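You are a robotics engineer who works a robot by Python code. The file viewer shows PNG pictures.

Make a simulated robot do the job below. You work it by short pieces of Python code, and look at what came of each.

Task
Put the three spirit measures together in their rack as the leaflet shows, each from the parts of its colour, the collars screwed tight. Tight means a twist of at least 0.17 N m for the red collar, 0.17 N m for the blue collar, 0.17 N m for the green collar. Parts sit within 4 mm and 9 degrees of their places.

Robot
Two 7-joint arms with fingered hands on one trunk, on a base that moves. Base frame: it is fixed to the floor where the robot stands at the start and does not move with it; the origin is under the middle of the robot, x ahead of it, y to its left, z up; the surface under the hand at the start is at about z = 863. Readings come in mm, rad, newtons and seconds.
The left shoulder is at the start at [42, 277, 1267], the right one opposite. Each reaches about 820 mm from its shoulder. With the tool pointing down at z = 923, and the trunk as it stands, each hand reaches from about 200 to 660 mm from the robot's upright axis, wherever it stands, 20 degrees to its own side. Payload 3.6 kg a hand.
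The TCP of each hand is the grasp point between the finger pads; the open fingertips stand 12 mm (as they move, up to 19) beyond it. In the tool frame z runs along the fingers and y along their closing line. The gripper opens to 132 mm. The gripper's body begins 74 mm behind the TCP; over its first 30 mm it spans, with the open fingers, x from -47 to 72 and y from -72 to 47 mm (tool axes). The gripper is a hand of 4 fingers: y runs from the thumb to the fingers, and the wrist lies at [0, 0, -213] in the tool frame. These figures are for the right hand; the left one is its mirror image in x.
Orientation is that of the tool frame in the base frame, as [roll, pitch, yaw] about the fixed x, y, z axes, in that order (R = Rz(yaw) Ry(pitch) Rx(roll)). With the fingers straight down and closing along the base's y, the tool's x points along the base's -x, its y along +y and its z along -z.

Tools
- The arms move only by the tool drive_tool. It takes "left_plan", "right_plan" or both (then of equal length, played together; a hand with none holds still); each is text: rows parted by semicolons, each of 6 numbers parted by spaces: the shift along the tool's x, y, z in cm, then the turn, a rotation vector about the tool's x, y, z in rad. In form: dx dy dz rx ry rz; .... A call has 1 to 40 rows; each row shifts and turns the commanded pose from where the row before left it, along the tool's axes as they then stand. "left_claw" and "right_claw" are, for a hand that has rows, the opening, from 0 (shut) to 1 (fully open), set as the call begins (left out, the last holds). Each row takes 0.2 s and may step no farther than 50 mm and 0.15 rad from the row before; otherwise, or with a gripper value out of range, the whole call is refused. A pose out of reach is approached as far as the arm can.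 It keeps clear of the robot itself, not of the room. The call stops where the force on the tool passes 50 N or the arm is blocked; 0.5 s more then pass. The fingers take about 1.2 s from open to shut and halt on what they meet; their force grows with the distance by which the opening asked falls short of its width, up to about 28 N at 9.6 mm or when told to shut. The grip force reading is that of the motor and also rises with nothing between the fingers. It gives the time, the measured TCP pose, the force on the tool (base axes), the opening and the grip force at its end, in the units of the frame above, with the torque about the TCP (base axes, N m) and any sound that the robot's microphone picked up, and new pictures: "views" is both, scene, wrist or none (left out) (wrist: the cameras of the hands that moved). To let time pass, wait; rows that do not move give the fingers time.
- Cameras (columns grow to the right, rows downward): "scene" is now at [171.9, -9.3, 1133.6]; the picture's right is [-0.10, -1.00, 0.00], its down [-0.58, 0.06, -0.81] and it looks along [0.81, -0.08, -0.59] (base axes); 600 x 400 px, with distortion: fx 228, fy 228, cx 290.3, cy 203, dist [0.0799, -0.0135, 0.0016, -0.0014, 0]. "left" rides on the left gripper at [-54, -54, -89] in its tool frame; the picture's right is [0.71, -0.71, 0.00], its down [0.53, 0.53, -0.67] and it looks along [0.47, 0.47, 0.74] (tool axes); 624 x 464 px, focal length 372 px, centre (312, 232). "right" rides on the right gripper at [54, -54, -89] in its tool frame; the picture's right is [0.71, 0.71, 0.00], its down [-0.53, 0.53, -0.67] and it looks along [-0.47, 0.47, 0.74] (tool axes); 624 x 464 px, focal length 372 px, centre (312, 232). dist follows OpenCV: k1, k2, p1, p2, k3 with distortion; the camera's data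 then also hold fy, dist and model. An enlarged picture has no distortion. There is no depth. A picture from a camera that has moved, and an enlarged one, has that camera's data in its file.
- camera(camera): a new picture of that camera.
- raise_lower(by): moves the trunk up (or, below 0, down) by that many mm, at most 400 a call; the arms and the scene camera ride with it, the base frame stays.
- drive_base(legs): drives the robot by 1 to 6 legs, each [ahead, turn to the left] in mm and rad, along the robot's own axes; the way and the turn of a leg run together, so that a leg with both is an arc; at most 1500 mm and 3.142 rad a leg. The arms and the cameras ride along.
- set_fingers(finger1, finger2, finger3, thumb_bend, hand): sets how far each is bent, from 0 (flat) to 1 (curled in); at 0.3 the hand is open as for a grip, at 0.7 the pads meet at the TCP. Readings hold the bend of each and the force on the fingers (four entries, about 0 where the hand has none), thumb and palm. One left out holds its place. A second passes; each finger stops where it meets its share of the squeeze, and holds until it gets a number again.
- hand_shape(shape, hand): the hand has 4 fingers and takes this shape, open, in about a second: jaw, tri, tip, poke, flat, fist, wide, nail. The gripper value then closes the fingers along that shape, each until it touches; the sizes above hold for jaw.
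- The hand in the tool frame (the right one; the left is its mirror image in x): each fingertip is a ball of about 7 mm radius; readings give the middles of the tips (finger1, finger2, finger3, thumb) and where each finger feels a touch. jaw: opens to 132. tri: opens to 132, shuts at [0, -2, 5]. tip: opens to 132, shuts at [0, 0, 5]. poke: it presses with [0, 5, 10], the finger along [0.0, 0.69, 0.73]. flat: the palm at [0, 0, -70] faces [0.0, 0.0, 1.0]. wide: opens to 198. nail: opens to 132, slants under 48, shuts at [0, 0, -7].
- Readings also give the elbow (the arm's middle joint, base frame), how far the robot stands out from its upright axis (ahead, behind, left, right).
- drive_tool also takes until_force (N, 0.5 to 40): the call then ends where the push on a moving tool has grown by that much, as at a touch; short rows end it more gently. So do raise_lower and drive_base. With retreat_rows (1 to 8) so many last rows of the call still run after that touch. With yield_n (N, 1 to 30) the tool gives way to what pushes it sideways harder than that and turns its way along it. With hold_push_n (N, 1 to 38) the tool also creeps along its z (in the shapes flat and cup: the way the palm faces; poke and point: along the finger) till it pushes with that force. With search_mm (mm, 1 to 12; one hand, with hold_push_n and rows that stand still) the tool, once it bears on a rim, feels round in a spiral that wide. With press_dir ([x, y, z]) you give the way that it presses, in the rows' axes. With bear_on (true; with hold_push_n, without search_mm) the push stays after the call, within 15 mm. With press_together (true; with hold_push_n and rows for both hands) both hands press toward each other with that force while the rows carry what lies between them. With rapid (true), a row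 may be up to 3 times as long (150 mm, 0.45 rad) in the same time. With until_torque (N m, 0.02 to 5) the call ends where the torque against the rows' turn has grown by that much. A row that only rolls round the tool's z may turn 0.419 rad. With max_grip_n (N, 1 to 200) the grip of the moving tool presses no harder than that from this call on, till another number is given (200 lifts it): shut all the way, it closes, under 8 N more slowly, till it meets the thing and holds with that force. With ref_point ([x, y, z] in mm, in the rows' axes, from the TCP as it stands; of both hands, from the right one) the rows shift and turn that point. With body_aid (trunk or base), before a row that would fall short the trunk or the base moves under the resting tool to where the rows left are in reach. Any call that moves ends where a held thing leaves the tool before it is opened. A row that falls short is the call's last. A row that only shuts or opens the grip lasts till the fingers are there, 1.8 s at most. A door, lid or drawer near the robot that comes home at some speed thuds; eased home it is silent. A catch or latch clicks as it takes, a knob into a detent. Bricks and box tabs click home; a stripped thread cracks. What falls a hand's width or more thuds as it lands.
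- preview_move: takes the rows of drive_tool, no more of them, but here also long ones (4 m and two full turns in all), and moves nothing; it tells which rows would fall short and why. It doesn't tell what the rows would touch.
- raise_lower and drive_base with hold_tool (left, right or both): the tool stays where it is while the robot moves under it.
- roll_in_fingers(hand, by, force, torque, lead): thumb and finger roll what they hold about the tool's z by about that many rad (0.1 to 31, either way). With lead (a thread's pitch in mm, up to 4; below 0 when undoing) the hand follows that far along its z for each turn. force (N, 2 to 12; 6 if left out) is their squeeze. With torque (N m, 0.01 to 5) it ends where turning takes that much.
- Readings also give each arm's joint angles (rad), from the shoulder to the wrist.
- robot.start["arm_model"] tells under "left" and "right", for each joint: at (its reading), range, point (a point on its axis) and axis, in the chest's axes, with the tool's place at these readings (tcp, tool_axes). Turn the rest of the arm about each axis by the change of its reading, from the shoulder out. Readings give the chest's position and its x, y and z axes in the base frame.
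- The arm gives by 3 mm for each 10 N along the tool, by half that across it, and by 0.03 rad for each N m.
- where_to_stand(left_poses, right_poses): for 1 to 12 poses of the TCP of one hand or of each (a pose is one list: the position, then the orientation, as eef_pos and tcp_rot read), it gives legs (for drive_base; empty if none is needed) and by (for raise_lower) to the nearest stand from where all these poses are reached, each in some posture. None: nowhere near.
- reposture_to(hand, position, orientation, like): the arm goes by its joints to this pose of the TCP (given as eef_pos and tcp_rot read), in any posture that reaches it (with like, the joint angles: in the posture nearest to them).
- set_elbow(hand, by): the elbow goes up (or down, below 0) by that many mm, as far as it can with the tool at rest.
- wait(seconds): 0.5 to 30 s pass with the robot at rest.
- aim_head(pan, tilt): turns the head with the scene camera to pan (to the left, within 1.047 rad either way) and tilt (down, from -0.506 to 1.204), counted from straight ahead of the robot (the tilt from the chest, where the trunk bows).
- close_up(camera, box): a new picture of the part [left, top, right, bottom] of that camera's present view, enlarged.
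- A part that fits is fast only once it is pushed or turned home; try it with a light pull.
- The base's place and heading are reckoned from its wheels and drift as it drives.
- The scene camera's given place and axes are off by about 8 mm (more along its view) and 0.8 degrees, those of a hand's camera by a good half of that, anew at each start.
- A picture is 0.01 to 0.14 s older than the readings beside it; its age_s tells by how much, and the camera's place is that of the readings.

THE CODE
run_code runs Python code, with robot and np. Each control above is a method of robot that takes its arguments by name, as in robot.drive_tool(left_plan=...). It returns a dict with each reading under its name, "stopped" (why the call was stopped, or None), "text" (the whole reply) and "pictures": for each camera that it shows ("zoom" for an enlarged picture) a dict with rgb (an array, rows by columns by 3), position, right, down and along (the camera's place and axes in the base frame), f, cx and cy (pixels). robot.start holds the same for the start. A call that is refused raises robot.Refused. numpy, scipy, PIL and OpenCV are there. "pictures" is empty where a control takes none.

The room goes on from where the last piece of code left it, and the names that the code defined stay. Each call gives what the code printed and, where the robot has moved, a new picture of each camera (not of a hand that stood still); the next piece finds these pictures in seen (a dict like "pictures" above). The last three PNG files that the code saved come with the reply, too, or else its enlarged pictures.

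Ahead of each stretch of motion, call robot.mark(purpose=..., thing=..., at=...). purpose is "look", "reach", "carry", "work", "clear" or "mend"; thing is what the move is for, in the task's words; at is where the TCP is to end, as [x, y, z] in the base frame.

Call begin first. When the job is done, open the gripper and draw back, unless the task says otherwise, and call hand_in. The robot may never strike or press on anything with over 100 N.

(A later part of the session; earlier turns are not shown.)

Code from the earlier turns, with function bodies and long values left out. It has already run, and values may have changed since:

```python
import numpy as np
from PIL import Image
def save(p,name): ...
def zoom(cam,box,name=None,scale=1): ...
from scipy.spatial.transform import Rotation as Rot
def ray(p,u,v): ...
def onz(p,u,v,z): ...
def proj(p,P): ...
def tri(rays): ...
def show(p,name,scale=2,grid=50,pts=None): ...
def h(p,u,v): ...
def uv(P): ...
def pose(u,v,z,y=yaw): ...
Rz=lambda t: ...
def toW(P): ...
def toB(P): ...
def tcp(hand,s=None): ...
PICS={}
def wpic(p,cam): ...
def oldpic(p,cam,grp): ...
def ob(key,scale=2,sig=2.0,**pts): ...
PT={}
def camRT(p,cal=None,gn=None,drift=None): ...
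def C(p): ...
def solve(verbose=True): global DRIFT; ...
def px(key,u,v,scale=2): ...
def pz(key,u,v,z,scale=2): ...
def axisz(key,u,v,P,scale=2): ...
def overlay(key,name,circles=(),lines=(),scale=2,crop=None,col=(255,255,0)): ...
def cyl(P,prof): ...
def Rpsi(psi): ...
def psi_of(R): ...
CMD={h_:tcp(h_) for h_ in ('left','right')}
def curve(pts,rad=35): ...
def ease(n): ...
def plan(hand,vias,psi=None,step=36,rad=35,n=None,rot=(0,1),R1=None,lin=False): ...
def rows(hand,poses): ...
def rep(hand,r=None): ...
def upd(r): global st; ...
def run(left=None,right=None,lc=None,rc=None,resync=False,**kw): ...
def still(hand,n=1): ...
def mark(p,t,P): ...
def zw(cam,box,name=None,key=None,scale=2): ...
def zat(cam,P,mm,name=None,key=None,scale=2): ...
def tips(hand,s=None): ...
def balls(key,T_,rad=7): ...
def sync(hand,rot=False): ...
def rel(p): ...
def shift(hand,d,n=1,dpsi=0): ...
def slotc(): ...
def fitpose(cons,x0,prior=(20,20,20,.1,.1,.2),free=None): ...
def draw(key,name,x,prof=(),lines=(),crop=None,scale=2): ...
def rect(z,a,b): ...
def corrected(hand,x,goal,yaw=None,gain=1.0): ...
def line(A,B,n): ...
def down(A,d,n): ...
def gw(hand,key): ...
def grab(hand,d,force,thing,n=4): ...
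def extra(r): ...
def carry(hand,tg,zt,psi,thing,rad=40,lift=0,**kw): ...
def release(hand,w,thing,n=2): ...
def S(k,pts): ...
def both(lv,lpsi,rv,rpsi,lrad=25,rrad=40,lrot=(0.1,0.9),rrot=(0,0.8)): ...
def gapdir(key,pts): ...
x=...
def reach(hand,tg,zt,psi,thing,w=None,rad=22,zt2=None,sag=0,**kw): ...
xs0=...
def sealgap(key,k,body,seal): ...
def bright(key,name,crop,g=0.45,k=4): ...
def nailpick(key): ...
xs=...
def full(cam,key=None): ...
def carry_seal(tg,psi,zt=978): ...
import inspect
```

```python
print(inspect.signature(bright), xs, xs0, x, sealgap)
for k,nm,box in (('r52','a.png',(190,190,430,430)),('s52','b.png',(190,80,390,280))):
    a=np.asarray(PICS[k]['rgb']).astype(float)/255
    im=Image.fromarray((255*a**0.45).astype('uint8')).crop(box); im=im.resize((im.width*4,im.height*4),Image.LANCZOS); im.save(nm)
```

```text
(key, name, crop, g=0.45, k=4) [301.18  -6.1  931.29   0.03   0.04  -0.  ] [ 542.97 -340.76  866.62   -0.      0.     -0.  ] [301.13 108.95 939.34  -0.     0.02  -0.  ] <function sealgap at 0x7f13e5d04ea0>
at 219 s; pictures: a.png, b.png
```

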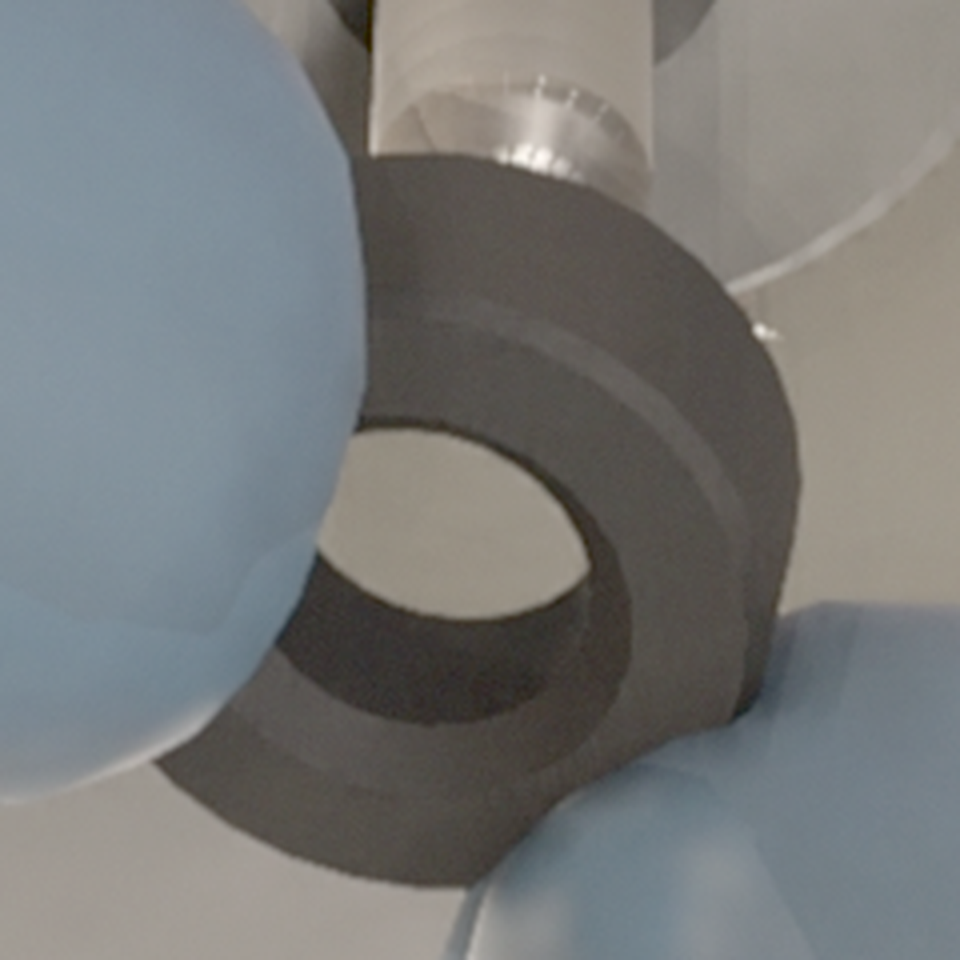

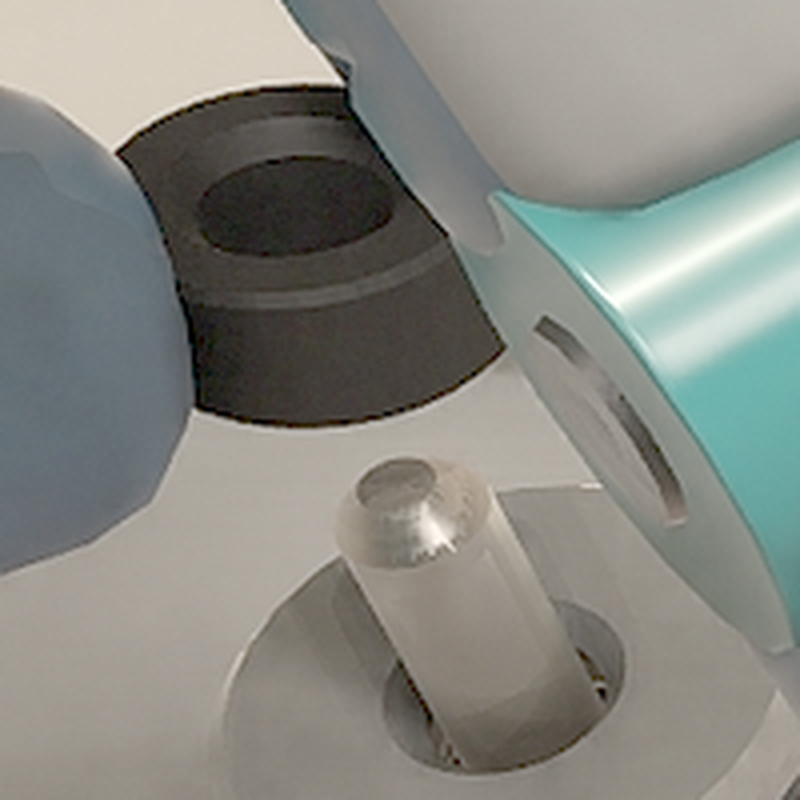

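```python
A_=lambda pts:[((190+u/4)*2,(190+v/4)*2) for u,v in pts]
B_=lambda pts:[((190+u/4)*2,(80+v/4)*2) for u,v in pts]
xs=fitpose([('r52','c',(0.4,7),A_([(400,155),(560,178),(700,255),(785,390)])),
 ('r52','c',(5.6,7),A_([(450,298),(640,372),(745,510)])),
 ('r52','c',(6,6.6),A_([(450,320),(630,390),(740,560),(430,885),(250,828)])),
 ('s52','c',(0.4,7),B_([(200,410),(310,427),(420,405),(500,352)])),
 ('s52','c',(5.6,7),B_([(200,302),(300,308),(440,262)])),
 ('s52','c',(6,6.6),B_([(150,125),(280,87),(300,293)]))],[303,106,933,0,0,0],prior=(20,20,20,.3,.3,.1))
xt=fitpose([('r52','c',(-1.5,3),A_([(400,110),(500,80),(600,105),(648,165)])),
 ('s52','c',(0,1.5),B_([(357,490),(435,480),(395,460),(395,510)])),
 ('s52','c',(-1.5,3),B_([(410,568),(337,525),(490,510)])),
 ('r52','c',(-11.7,11),S(1.5,[(480,97),(665,240),(600,360),(350,140)])),
 ('s52','c',(-11.7,11),S(1.5,[(377,400),(475,466),(560,430)]))],[301.3,106.3,930.7,0,0,0],prior=(20,20,20,.03,.03,.1))
print(xs[:3]-xt[:3])
```

```text
pose [303.57 107.33 937.58] deg [6.69 9.05 0.25] res mm [-0.16 -0.15 -0.01 -0.09 -0.23  0.01 -0.04 -0.07  0.19  0.06  0.01 -0.08 -0.21 -0.01  0.05  0.12 -0.13  0.03  0.12 -0.15 -0.02  0.07]
pose [302.55 107.47 929.56] deg [-2.03  1.63 -0.2 ] res mm [-0.08 -0.47 -0.43 -0.2  -0.04  0.23  0.32 -0.39 -0.28 -0.21  0.18 -0.74 -0.18  0.16 -0.41 -0.4   0.74  1.25]
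[ 1.02 -0.15  8.02]
at 219 s; pictures: none, as the robot has not moved
```

```python
xt=fitpose([('r52','c',(-1.5,3),A_([(372,185),(654,185)])),
 ('s52','p',(0,0,0),B_([(395,485)])),
 ('r52','c',(-11.7,11),S(1.5,[(480,97),(665,240)]))],[301.3,106.3,930.7,0,0,0],prior=(20,20,20,.01,.01,.1))
print(xs[:3]-xt[:3])
draw('r52','a.png',xt,prof=[(0,1.5),(-1.5,3),(-11.7,11),(-11.7,5)])
draw('s52','b.png',xt,prof=[(0,1.5),(-1.5,3),(-11.7,11),(-11.7,5)])
```

```text
pose [302.55 107.34 930.23] deg [0.22 0.15 0.07] res mm [ 0.03 -0.05 -0.29 -0.08 -0.34  0.11]
[ 1.02 -0.02  7.35]
at 219 s; pictures: a.png, b.png
```

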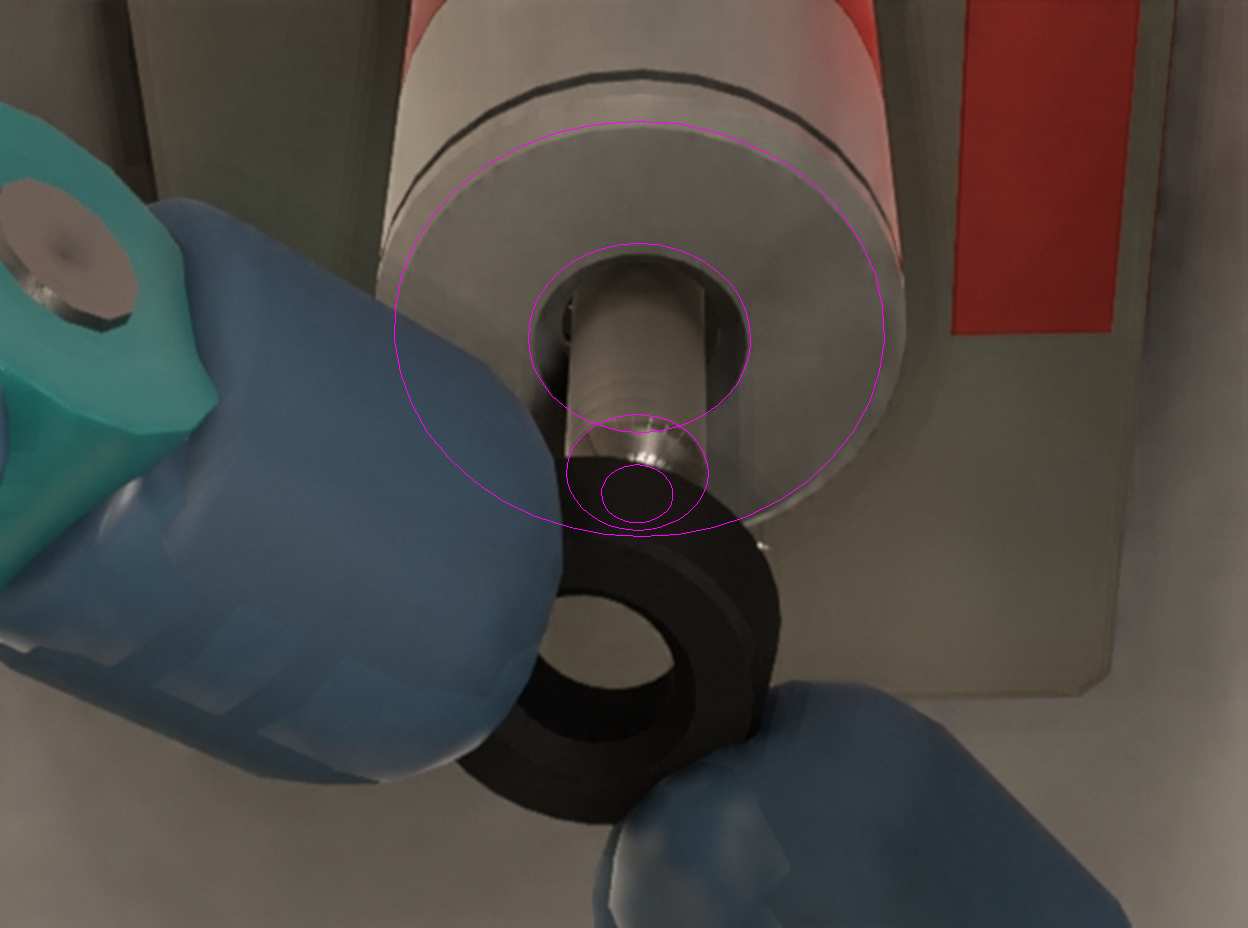

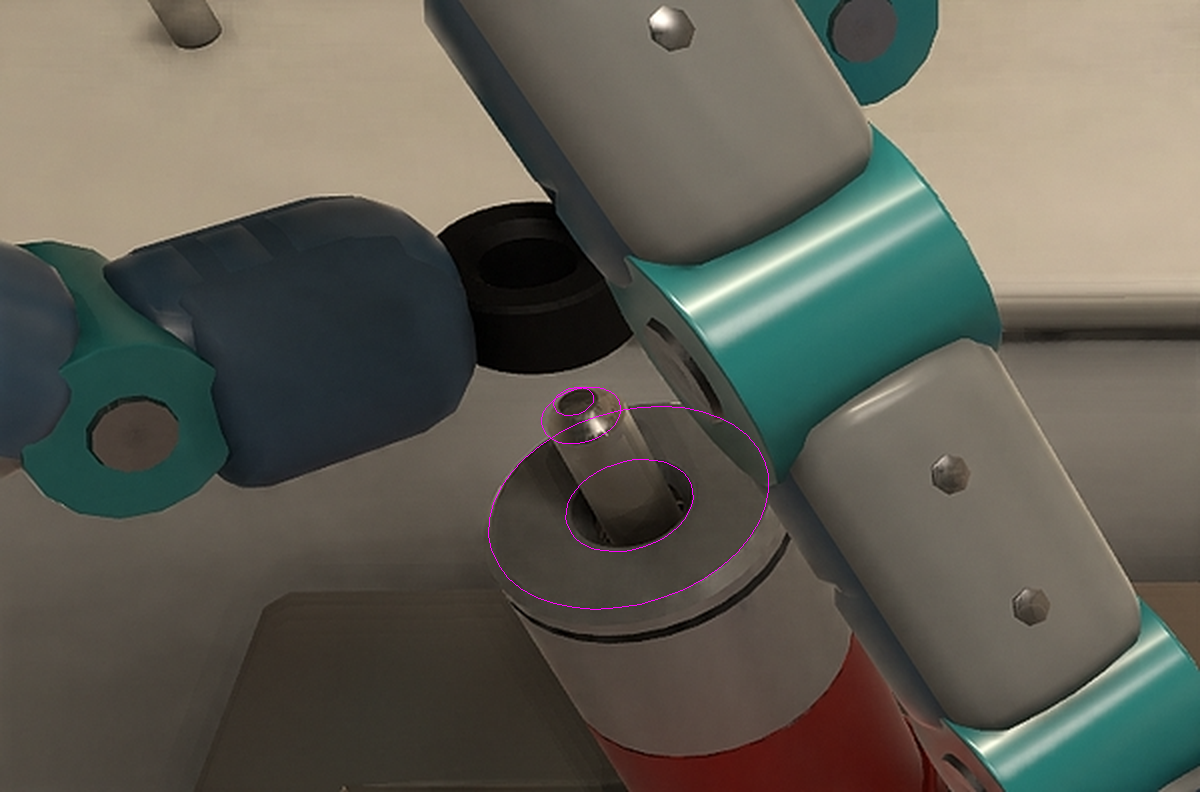

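```python
A=corrected('right',xs,[302.5,107.3,934.0],gain=0.65)
pl_=line(CMD['right'],A,3)+down(A,19,7)
mark('carry','seal',pl_[-1][0])
r=run(right=pl_,until_force=3)
print(r['text'][-400:])
zat('right',np.array([303.,106,924]),26,'a.png','r53',1.5)
zat('scene',np.array([303.,106,924]),30,'b.png','s53',1.5)
```

```text
right t=220.5 tcp [301.37 104.08 933.  ] psi 45.2 tilt [ 6.18 -4.37] err [ 0.02 -1.46 13.32] F [ 0.94 -0.5   0.3 ] Tq [0.0, 0.01, 0.01] w 9.2 g 5.3 ff [0.1, 4.0, 0.1, 0.0, 5.1, 0.0] q7 2.618
STOPPED: stopped in row 7 (right hand): the force on the tool changed by as much as was asked; the commanded pose now lies on the row's line, as far along as the tool got
bot x, y, heading: [263.6, 131.4, -0.362]
stands out: [540.0, 260.0, 544.0, 357.0]
chest position: [265.7, 128.5, 1243.4]
chest axes: [[0.9344, -0.3561, -0.0078], [0.3561, 0.9344, 0.0], [0.0073, -0.0028, 1.0]]
head pan, tilt: [0.0, 0.998]
stopped in row 7 (right hand): the force on the tool changed by as much as was asked; the commanded pose now lies on the row's line, as far along as the tool got
at 220 s; pictures: scene, right, a.png, b.png
```

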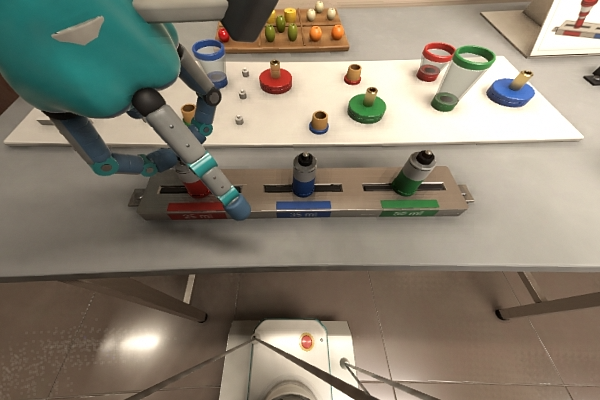

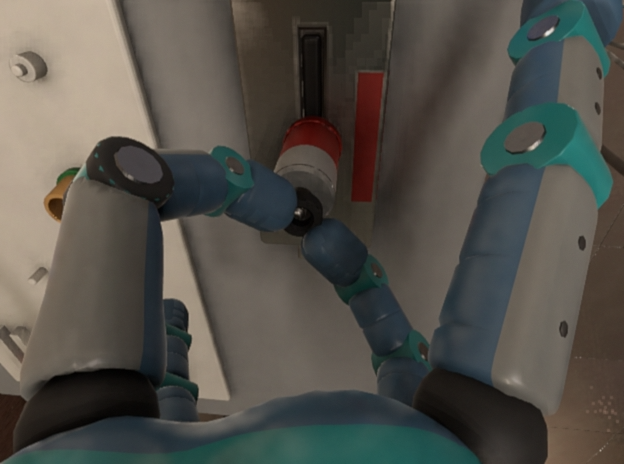

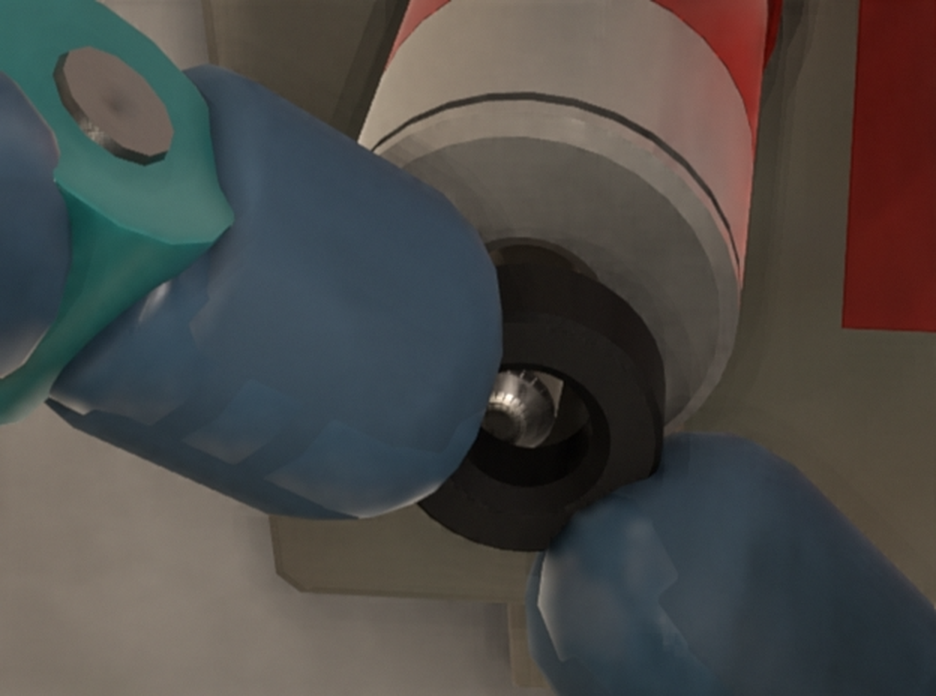

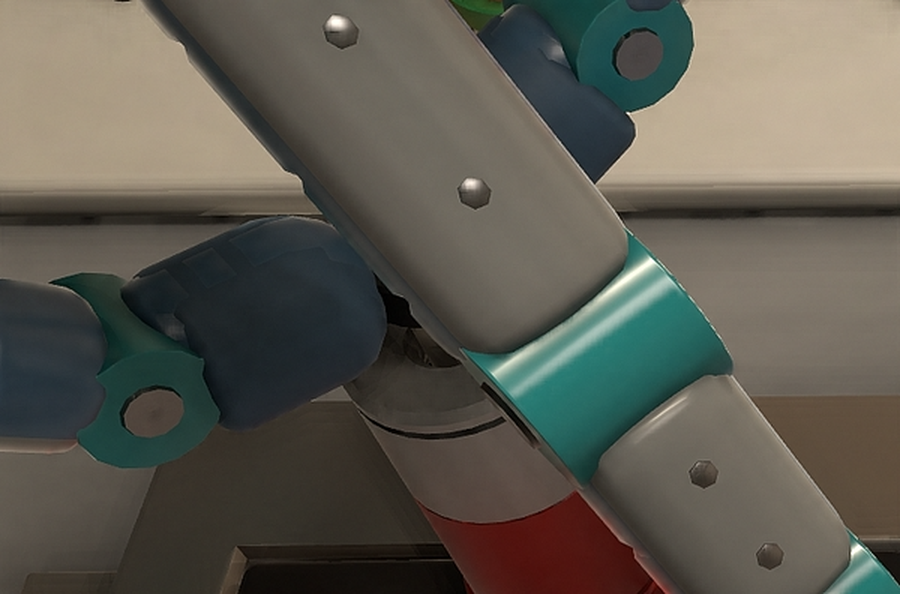

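```python
# held pose carried over from the previous fit, in the camera's frame
R0,t0=camRT(PICS['r52']); R1,t1=camRT(PICS['r53'])
Ps=R1@(R0.T@(xs[:3]-t0))+t1
Rs=R1@R0.T@Rot.from_rotvec([xs[3],xs[4],0]).as_matrix(); rv=Rot.from_matrix(Rs).as_rotvec()
xs2=np.r_[Ps,rv[:2],0]; print(xs2[:3],np.degrees(rv))
xt2=fitpose([('r53','p',(0,0,0),S(1.5,[(497,422)])),('r53','c',(-11.7,11),S(1.5,[(520,137),(650,183),(720,290),(420,160)]))],[302.5,107.3,930.2,0,0,0],prior=(20,20,1,.01,.01,.1))
draw('r53','a.png',xs2,prof=[(0.4,7),(6,6.6),(5,3.3)])
draw('r53','b.png',xt2,prof=[(0,1.5),(-1.5,3),(-11.7,11)])
```

```text
[298.37 102.18 931.33] [ 2.41  2.9  -0.03]
pose [300.51 106.54 930.18] deg [ 0.07  0.24 -0.19] res mm [ 0.17  0.1  -0.04 -0.02  0.15 -0.08]
at 220 s; pictures: a.png, b.png
```

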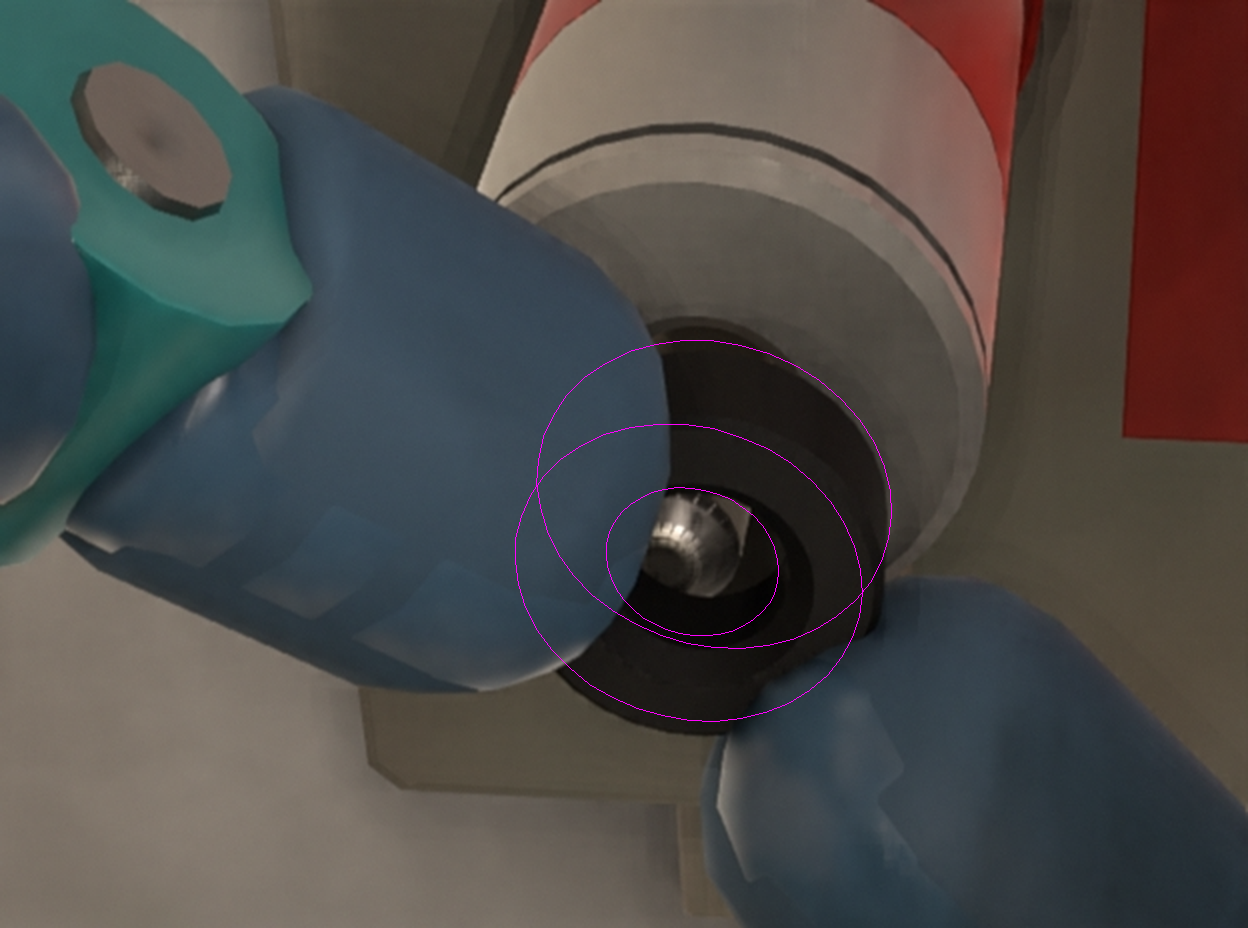

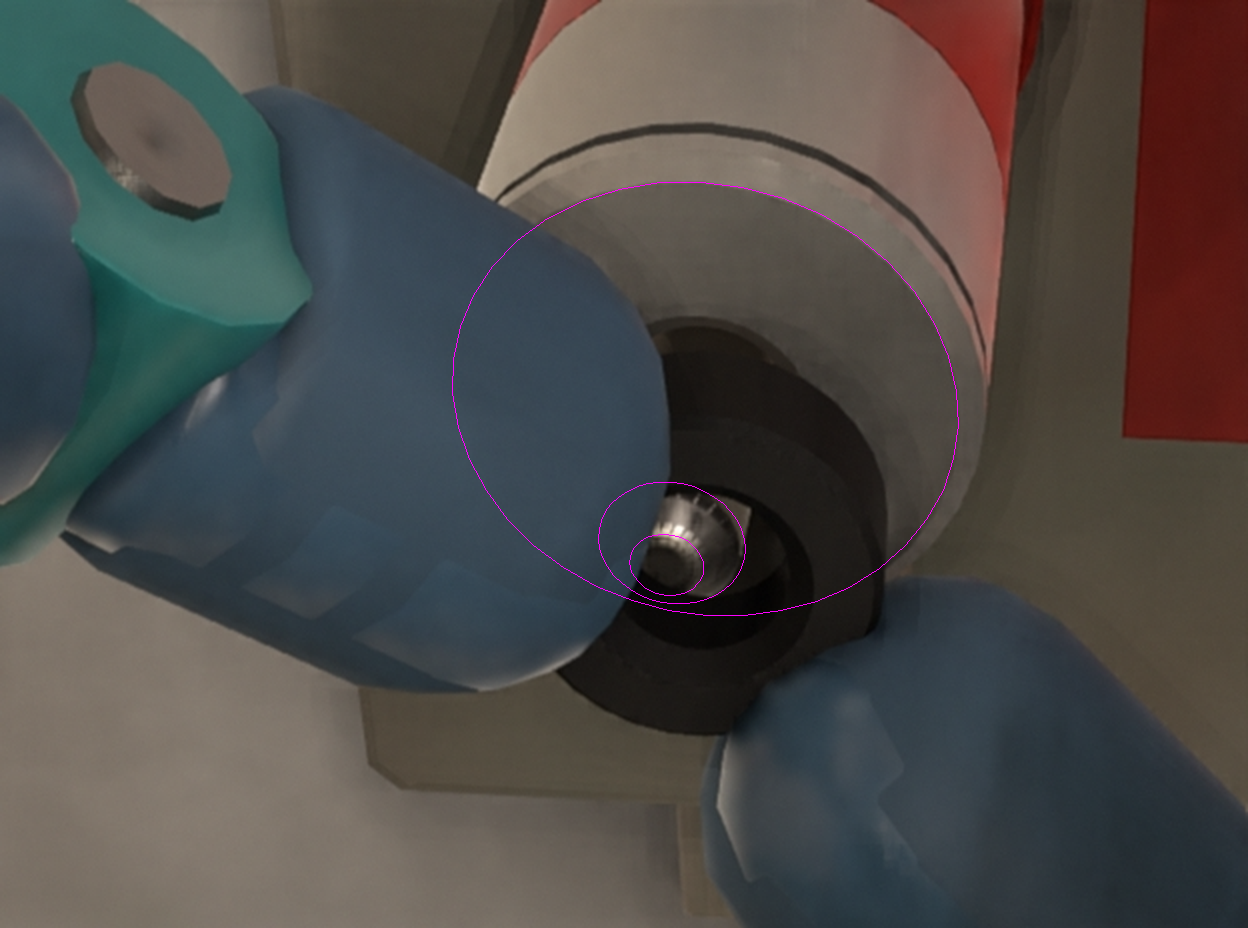

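```python
print(CMD['right'][0])
pl_=shift('right',[1.0,1.8,1.2],1); CMDs=CMD['right']; pl_+=line(pl_[-1],(CMDs[0]+[2.0,3.7,1.0],CMDs[1]),1)
mark('carry','seal',pl_[-1][0])
r=run(right=pl_)
zat('right',np.array([301.,106,930]),22,'a.png','r54',2)
```

```text
[301.37 104.08 933.  ]
right t=221.2 tcp [303.52 106.6  933.2 ] psi 45.1 tilt [ 5.93 -4.38] err [ 0.15 -1.18 -0.8 ] F [-0.42  0.27  0.2 ] Tq [0.0, -0.02, 0.03] w 8.5 g 4.6 ff [0.1, 3.4, 0.1, 0.1, 3.5, 0.0] q7 2.606
at 221 s; pictures: scene, right, a.png
```

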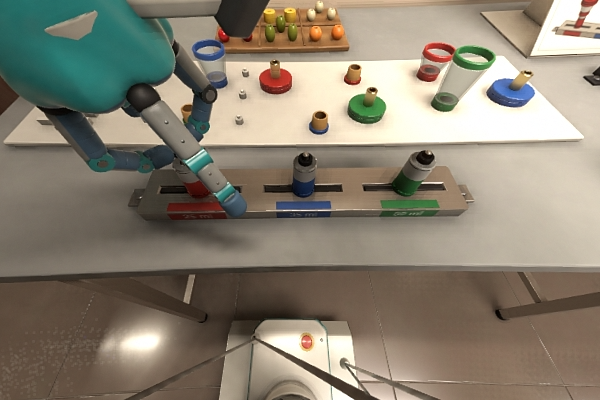

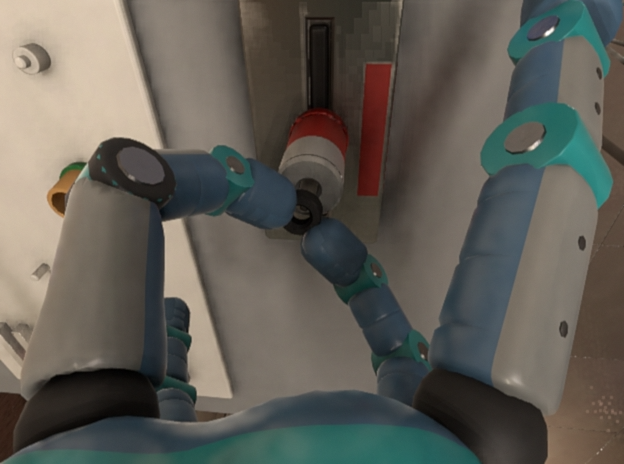

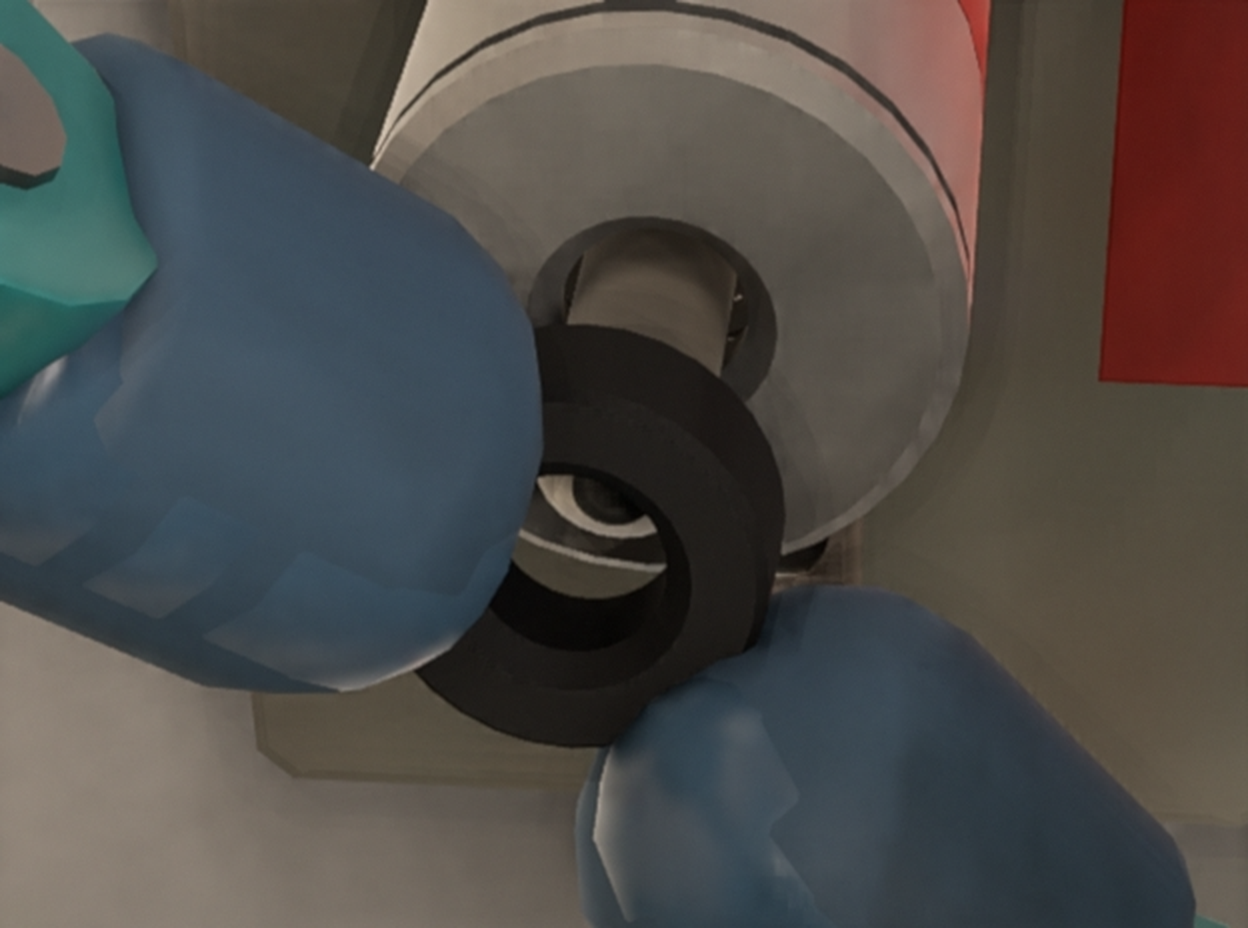

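```python
A=shift('right',[-0.4,-0.6,-2])[0]
pl_=[A]+down(A,16,5)
mark('carry','seal',pl_[-1][0])
r=run(right=pl_,until_force=3.5)
zat('right',np.array([301.,106,922]),26,'a.png','r55',1.5)
zat('scene',np.array([301.,106,922]),30,'b.png','s55',1.5)
```

```text
right t=222.9 tcp [303.48 106.69 923.  ] psi 45.2 tilt [ 6.05 -4.41] err [ 0.51 -0.48  7.  ] F [ 1.33 -0.14  2.  ] Tq [0.01, 0.03, -0.03] w 9.2 g 4.8 ff [0.1, 3.7, 0.1, 0.0, 5.7, 0.1] q7 2.602
STOPPED: stopped in row 6 (right hand): the force on the tool changed by as much as was asked; the commanded pose now lies on the row's line, as far along as the tool got
at 223 s; pictures: scene, right, a.png, b.png
```

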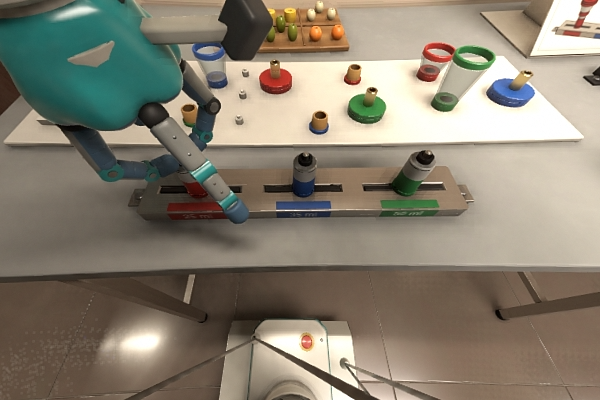

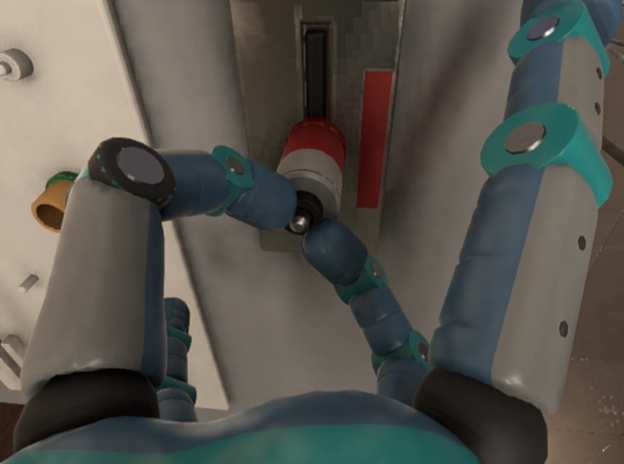

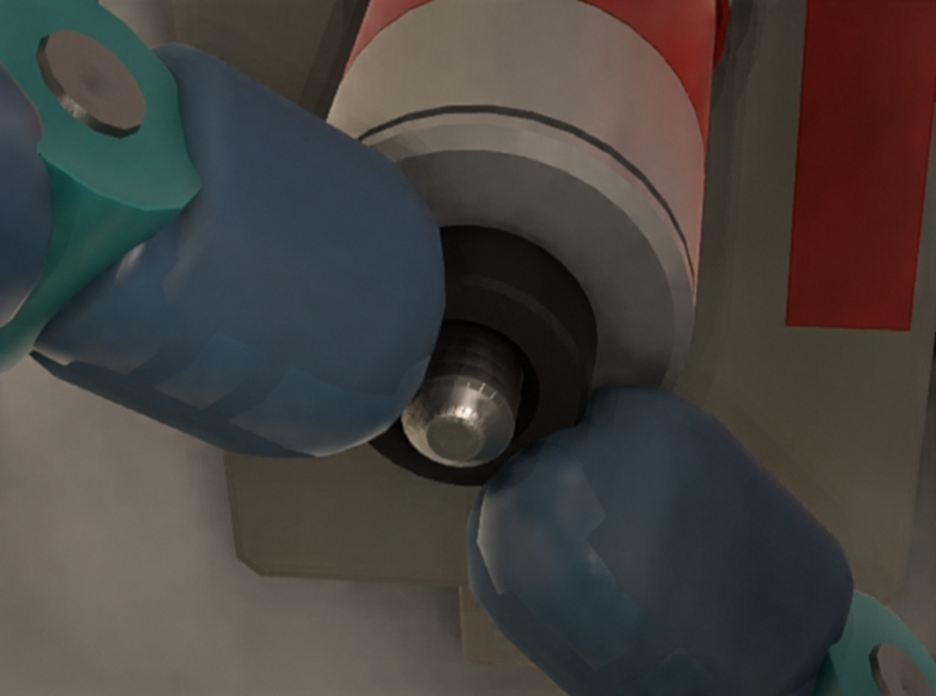

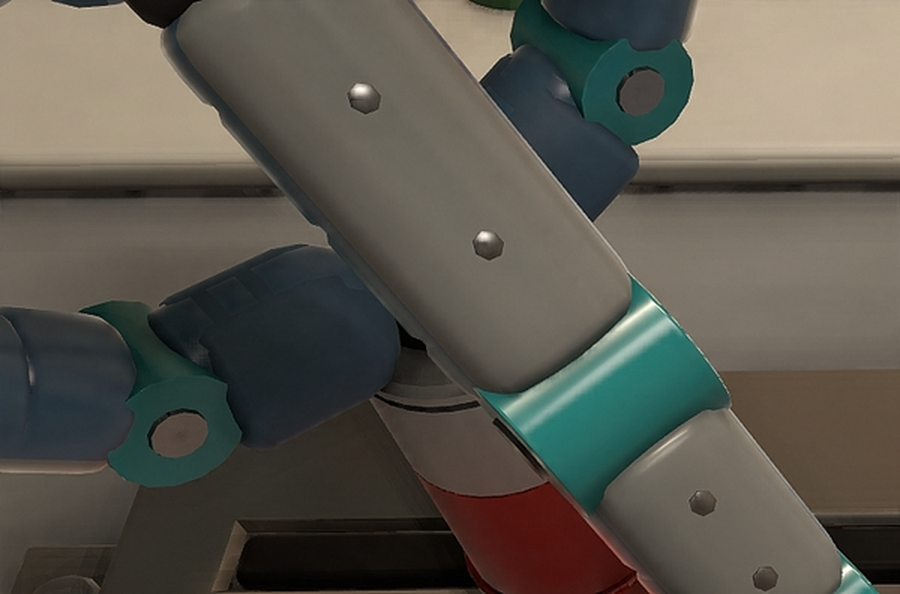

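```python
mark('work','seal',CMD['right'][0])
r=run(right=still('right',5),hold_push_n=7,max_grip_n=9,resync=True)
print([l for l in r['text'].split('\n') if 'heard' in l or 'push' in l])
CMD['right']=tcp('right')
r=release('right',34,'seal')
sync('right',rot=True); CMD['right']=(CMD['right'][0]-[0,0,3],CMD['right'][1])
P0=CMD['right'][0]
pl_=plan('right',[[P0[0],P0[1],985],[400,-60,1000]],psi=45,rad=35,rot=(0.25,0.9))
mark('clear','seal',pl_[-1][0])
r=run(right=pl_)
zat('scene',np.array([301.,106,922]),24,'a.png','s56',1.5)
zat('scene',np.array([500.,-224,905]),85,'b.png','s57',2)
```

```text
right t=224.2 tcp [303.64 106.86 922.6 ] psi 45.2 tilt [ 6.05 -4.41] err [ 0.15  0.16 -0.4 ] F [-0.11 -1.11  6.6 ] Tq [-0.02, -0.03, 0.0] w 9.1 g 9.1 ff [0.2, 9.9, 0.0, 0.0, 12.2, 0.1] q7 2.601
[]
right t=226.5 tcp [304.28 106.57 922.  ] psi 45.2 tilt [ 6.02 -4.29] err [ 0.64 -0.29 -0.6 ] F [-0.41 -0.05  0.2 ] Tq [-0.03, 0.02, 0.01] w 33.3 g 0.1 ff [0.0, 0.1, 0.0, 0.1, 0.1, 0.0] q7 2.602
right t=228.7 tcp [ 399.43  -61.11 1001.4 ] psi 45.2 tilt [-0.39  0.06] err [-0.57 -1.11  1.4 ] F [-0.71  1.02 -0.4 ] Tq [0.01, 0.0, 0.02] w 33.6 g 0.1 ff [0.0, 0.0, 0.0, 0.1, 0.1, 0.0] q7 2.265
at 229 s; pictures: scene, right, a.png, b.png
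```

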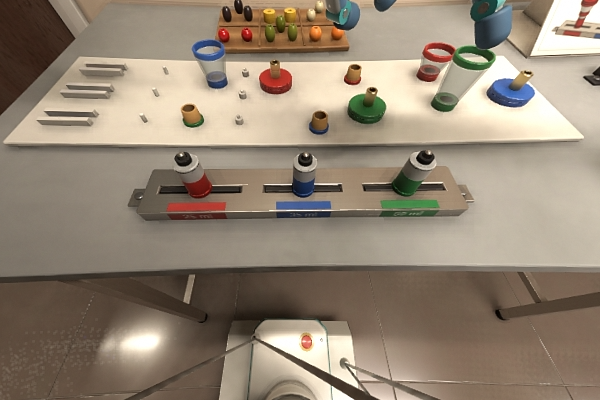

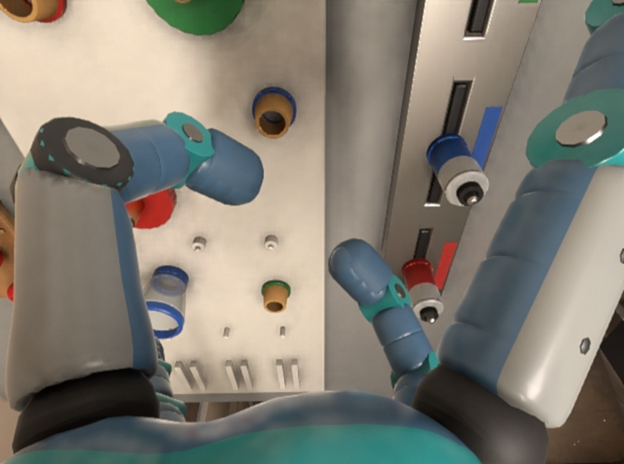

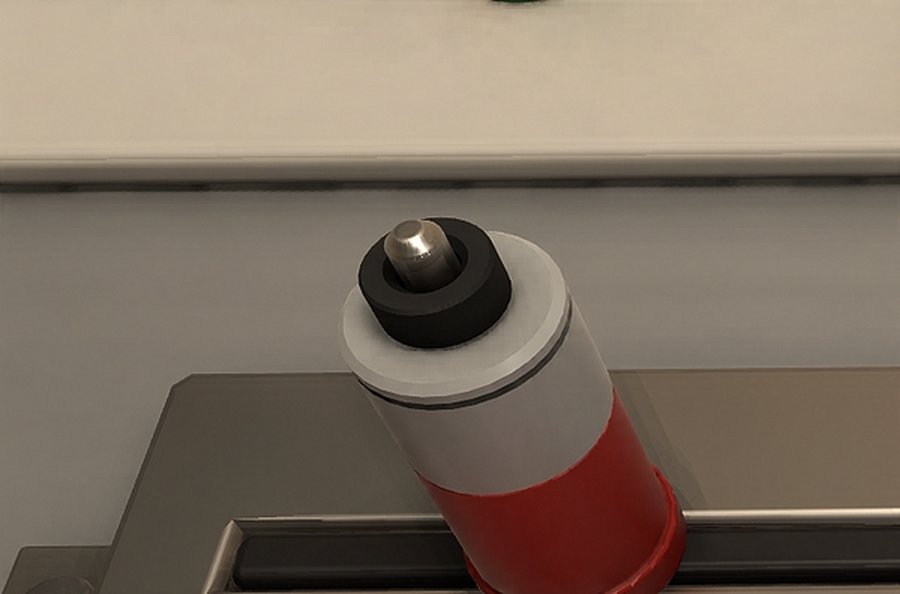

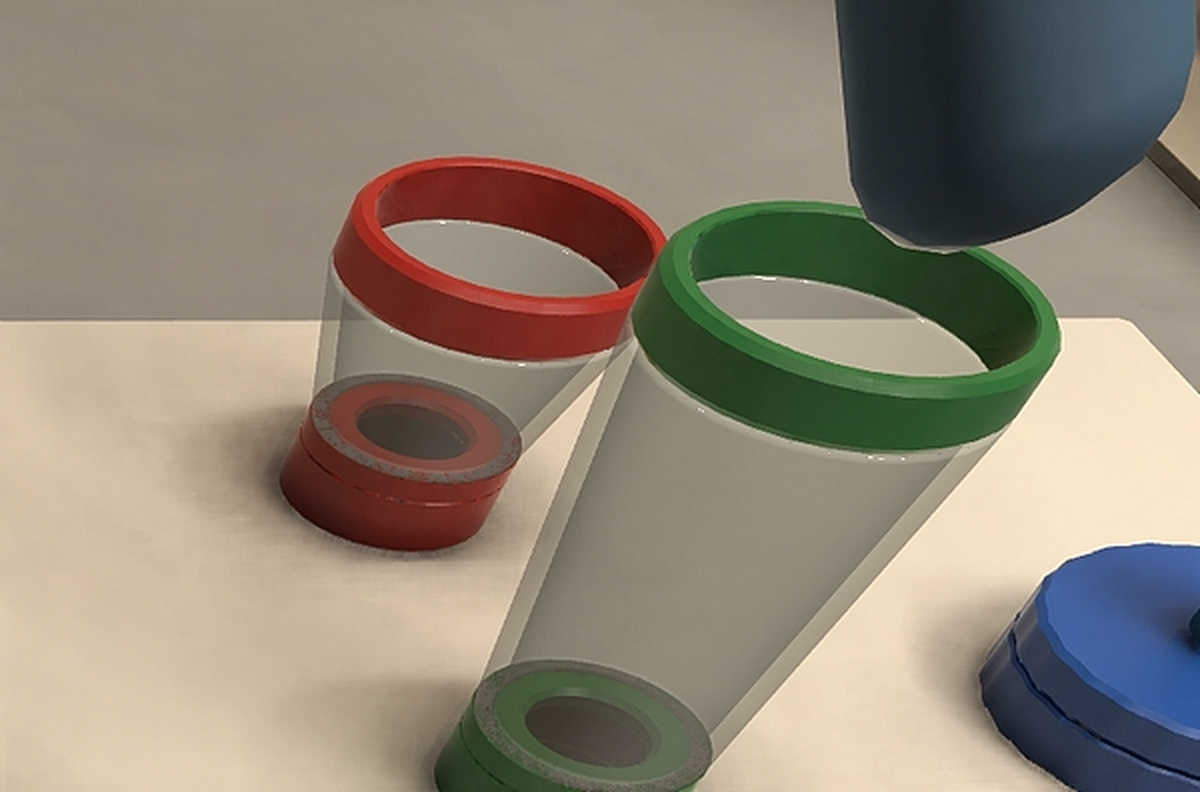

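```python
print(list(PICS.keys()))
import os
print([f for f in os.listdir('.') if f.endswith('.png')])
zw('scene',[480,0,600,80],'a.png',None,2)
```

```text
['s_a', 's_b', 's_c', 's_d', 's_e', 'l_a', 'r_a', 'r_b', 'l_b', 'Z1', 'Z2', 'Z3', 'RZ1', 'RZ2', 'RZ3', 'l1', 's1', 'l1b', 'l1c', 'l2', 's2', 'l2b', 'l3', 'l4', 's4', 'l5', 's5', 'l5b', 'l6', 's6', 's6a', 's6b', 'l6b', 'l7', 's7', 'l8', 's8', 'l8b', 's8b', 'l9', 's9', 'l10', 'l11', 's11', 'l12', 's12', 'l13', 's13', 'l14', 'l15', 's15', 'l16', 's16', 'l17', 'l18', 's18', 'l19', 'l20', 's20', 'l21', 'l22', 's22', 'l23', 's23', 'r24', 'r24b', 'r24c', 'r25', 's25', 'r26', 's26', 'r27', 'r28', 's28', 'tmp', 's29', 's30', 'S0', 'r31', 'r32', 's32', 'r33', 's33', 'r34', 's34', 'r35', 's35', 'r36', 's36', 'r37', 's37', 'r38', 'r39', 'r40', 'r41', 'r42', 's42', 'r43', 'r44', 'r45', 's45', 'r46', 's46', 'r47', 's47', 'r48', 's48', 'r49', 's49', 'r50', 'r51', 's51', 'r52', 's52', 'r53', 's53', 'r54', 'r55', 's55', 's56', 's57']
['a.png', 'c.png', 'b.png']
at 229 s; pictures: a.png
```

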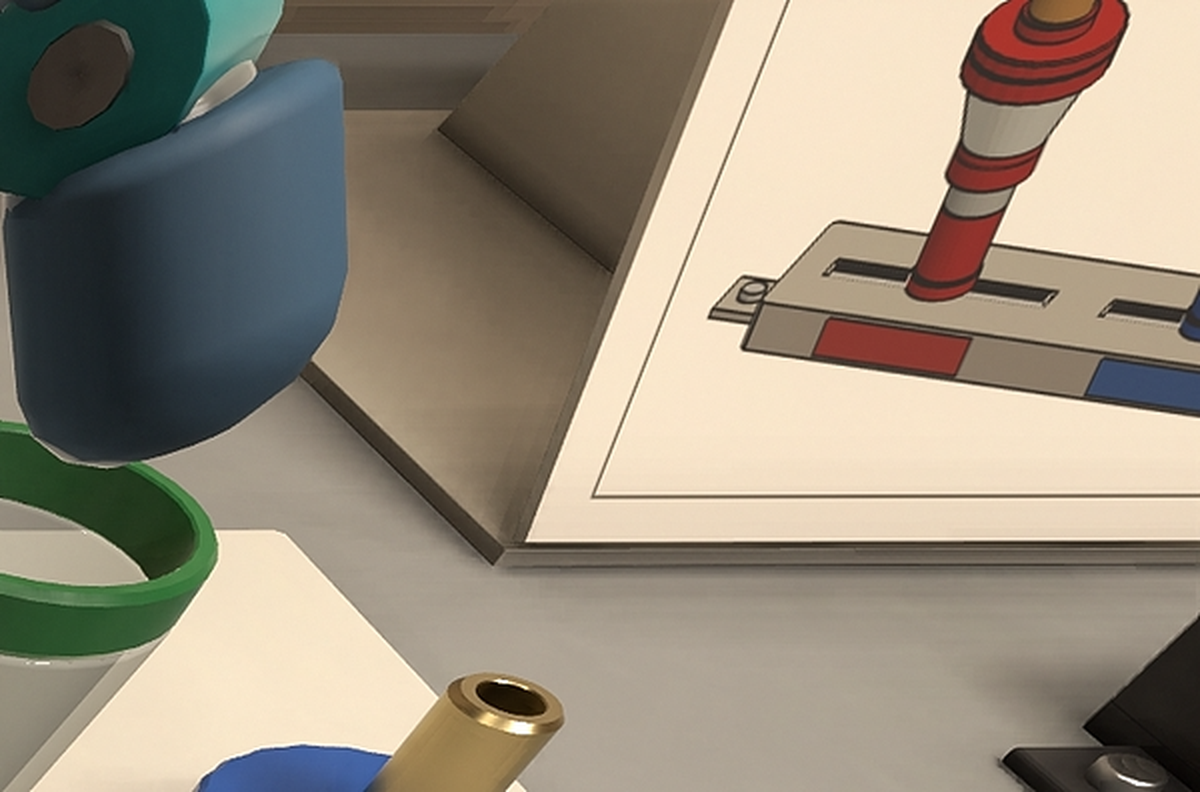

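```python
ks=['s_a','s_b','s_c','s_d','s_e','Z1','Z2','Z3','S0']
W=Image.new('RGB',(1800,1200))
for i,k in enumerate(ks):
    W.paste(Image.fromarray(np.asarray(PICS[k]['rgb']).astype('uint8')).resize((600,400)),((i%3)*600,(i//3)*400))
W.save('a.png')
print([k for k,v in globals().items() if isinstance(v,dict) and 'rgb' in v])
```

```text
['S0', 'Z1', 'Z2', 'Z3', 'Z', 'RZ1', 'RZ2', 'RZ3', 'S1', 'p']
at 229 s; pictures: a.png
```

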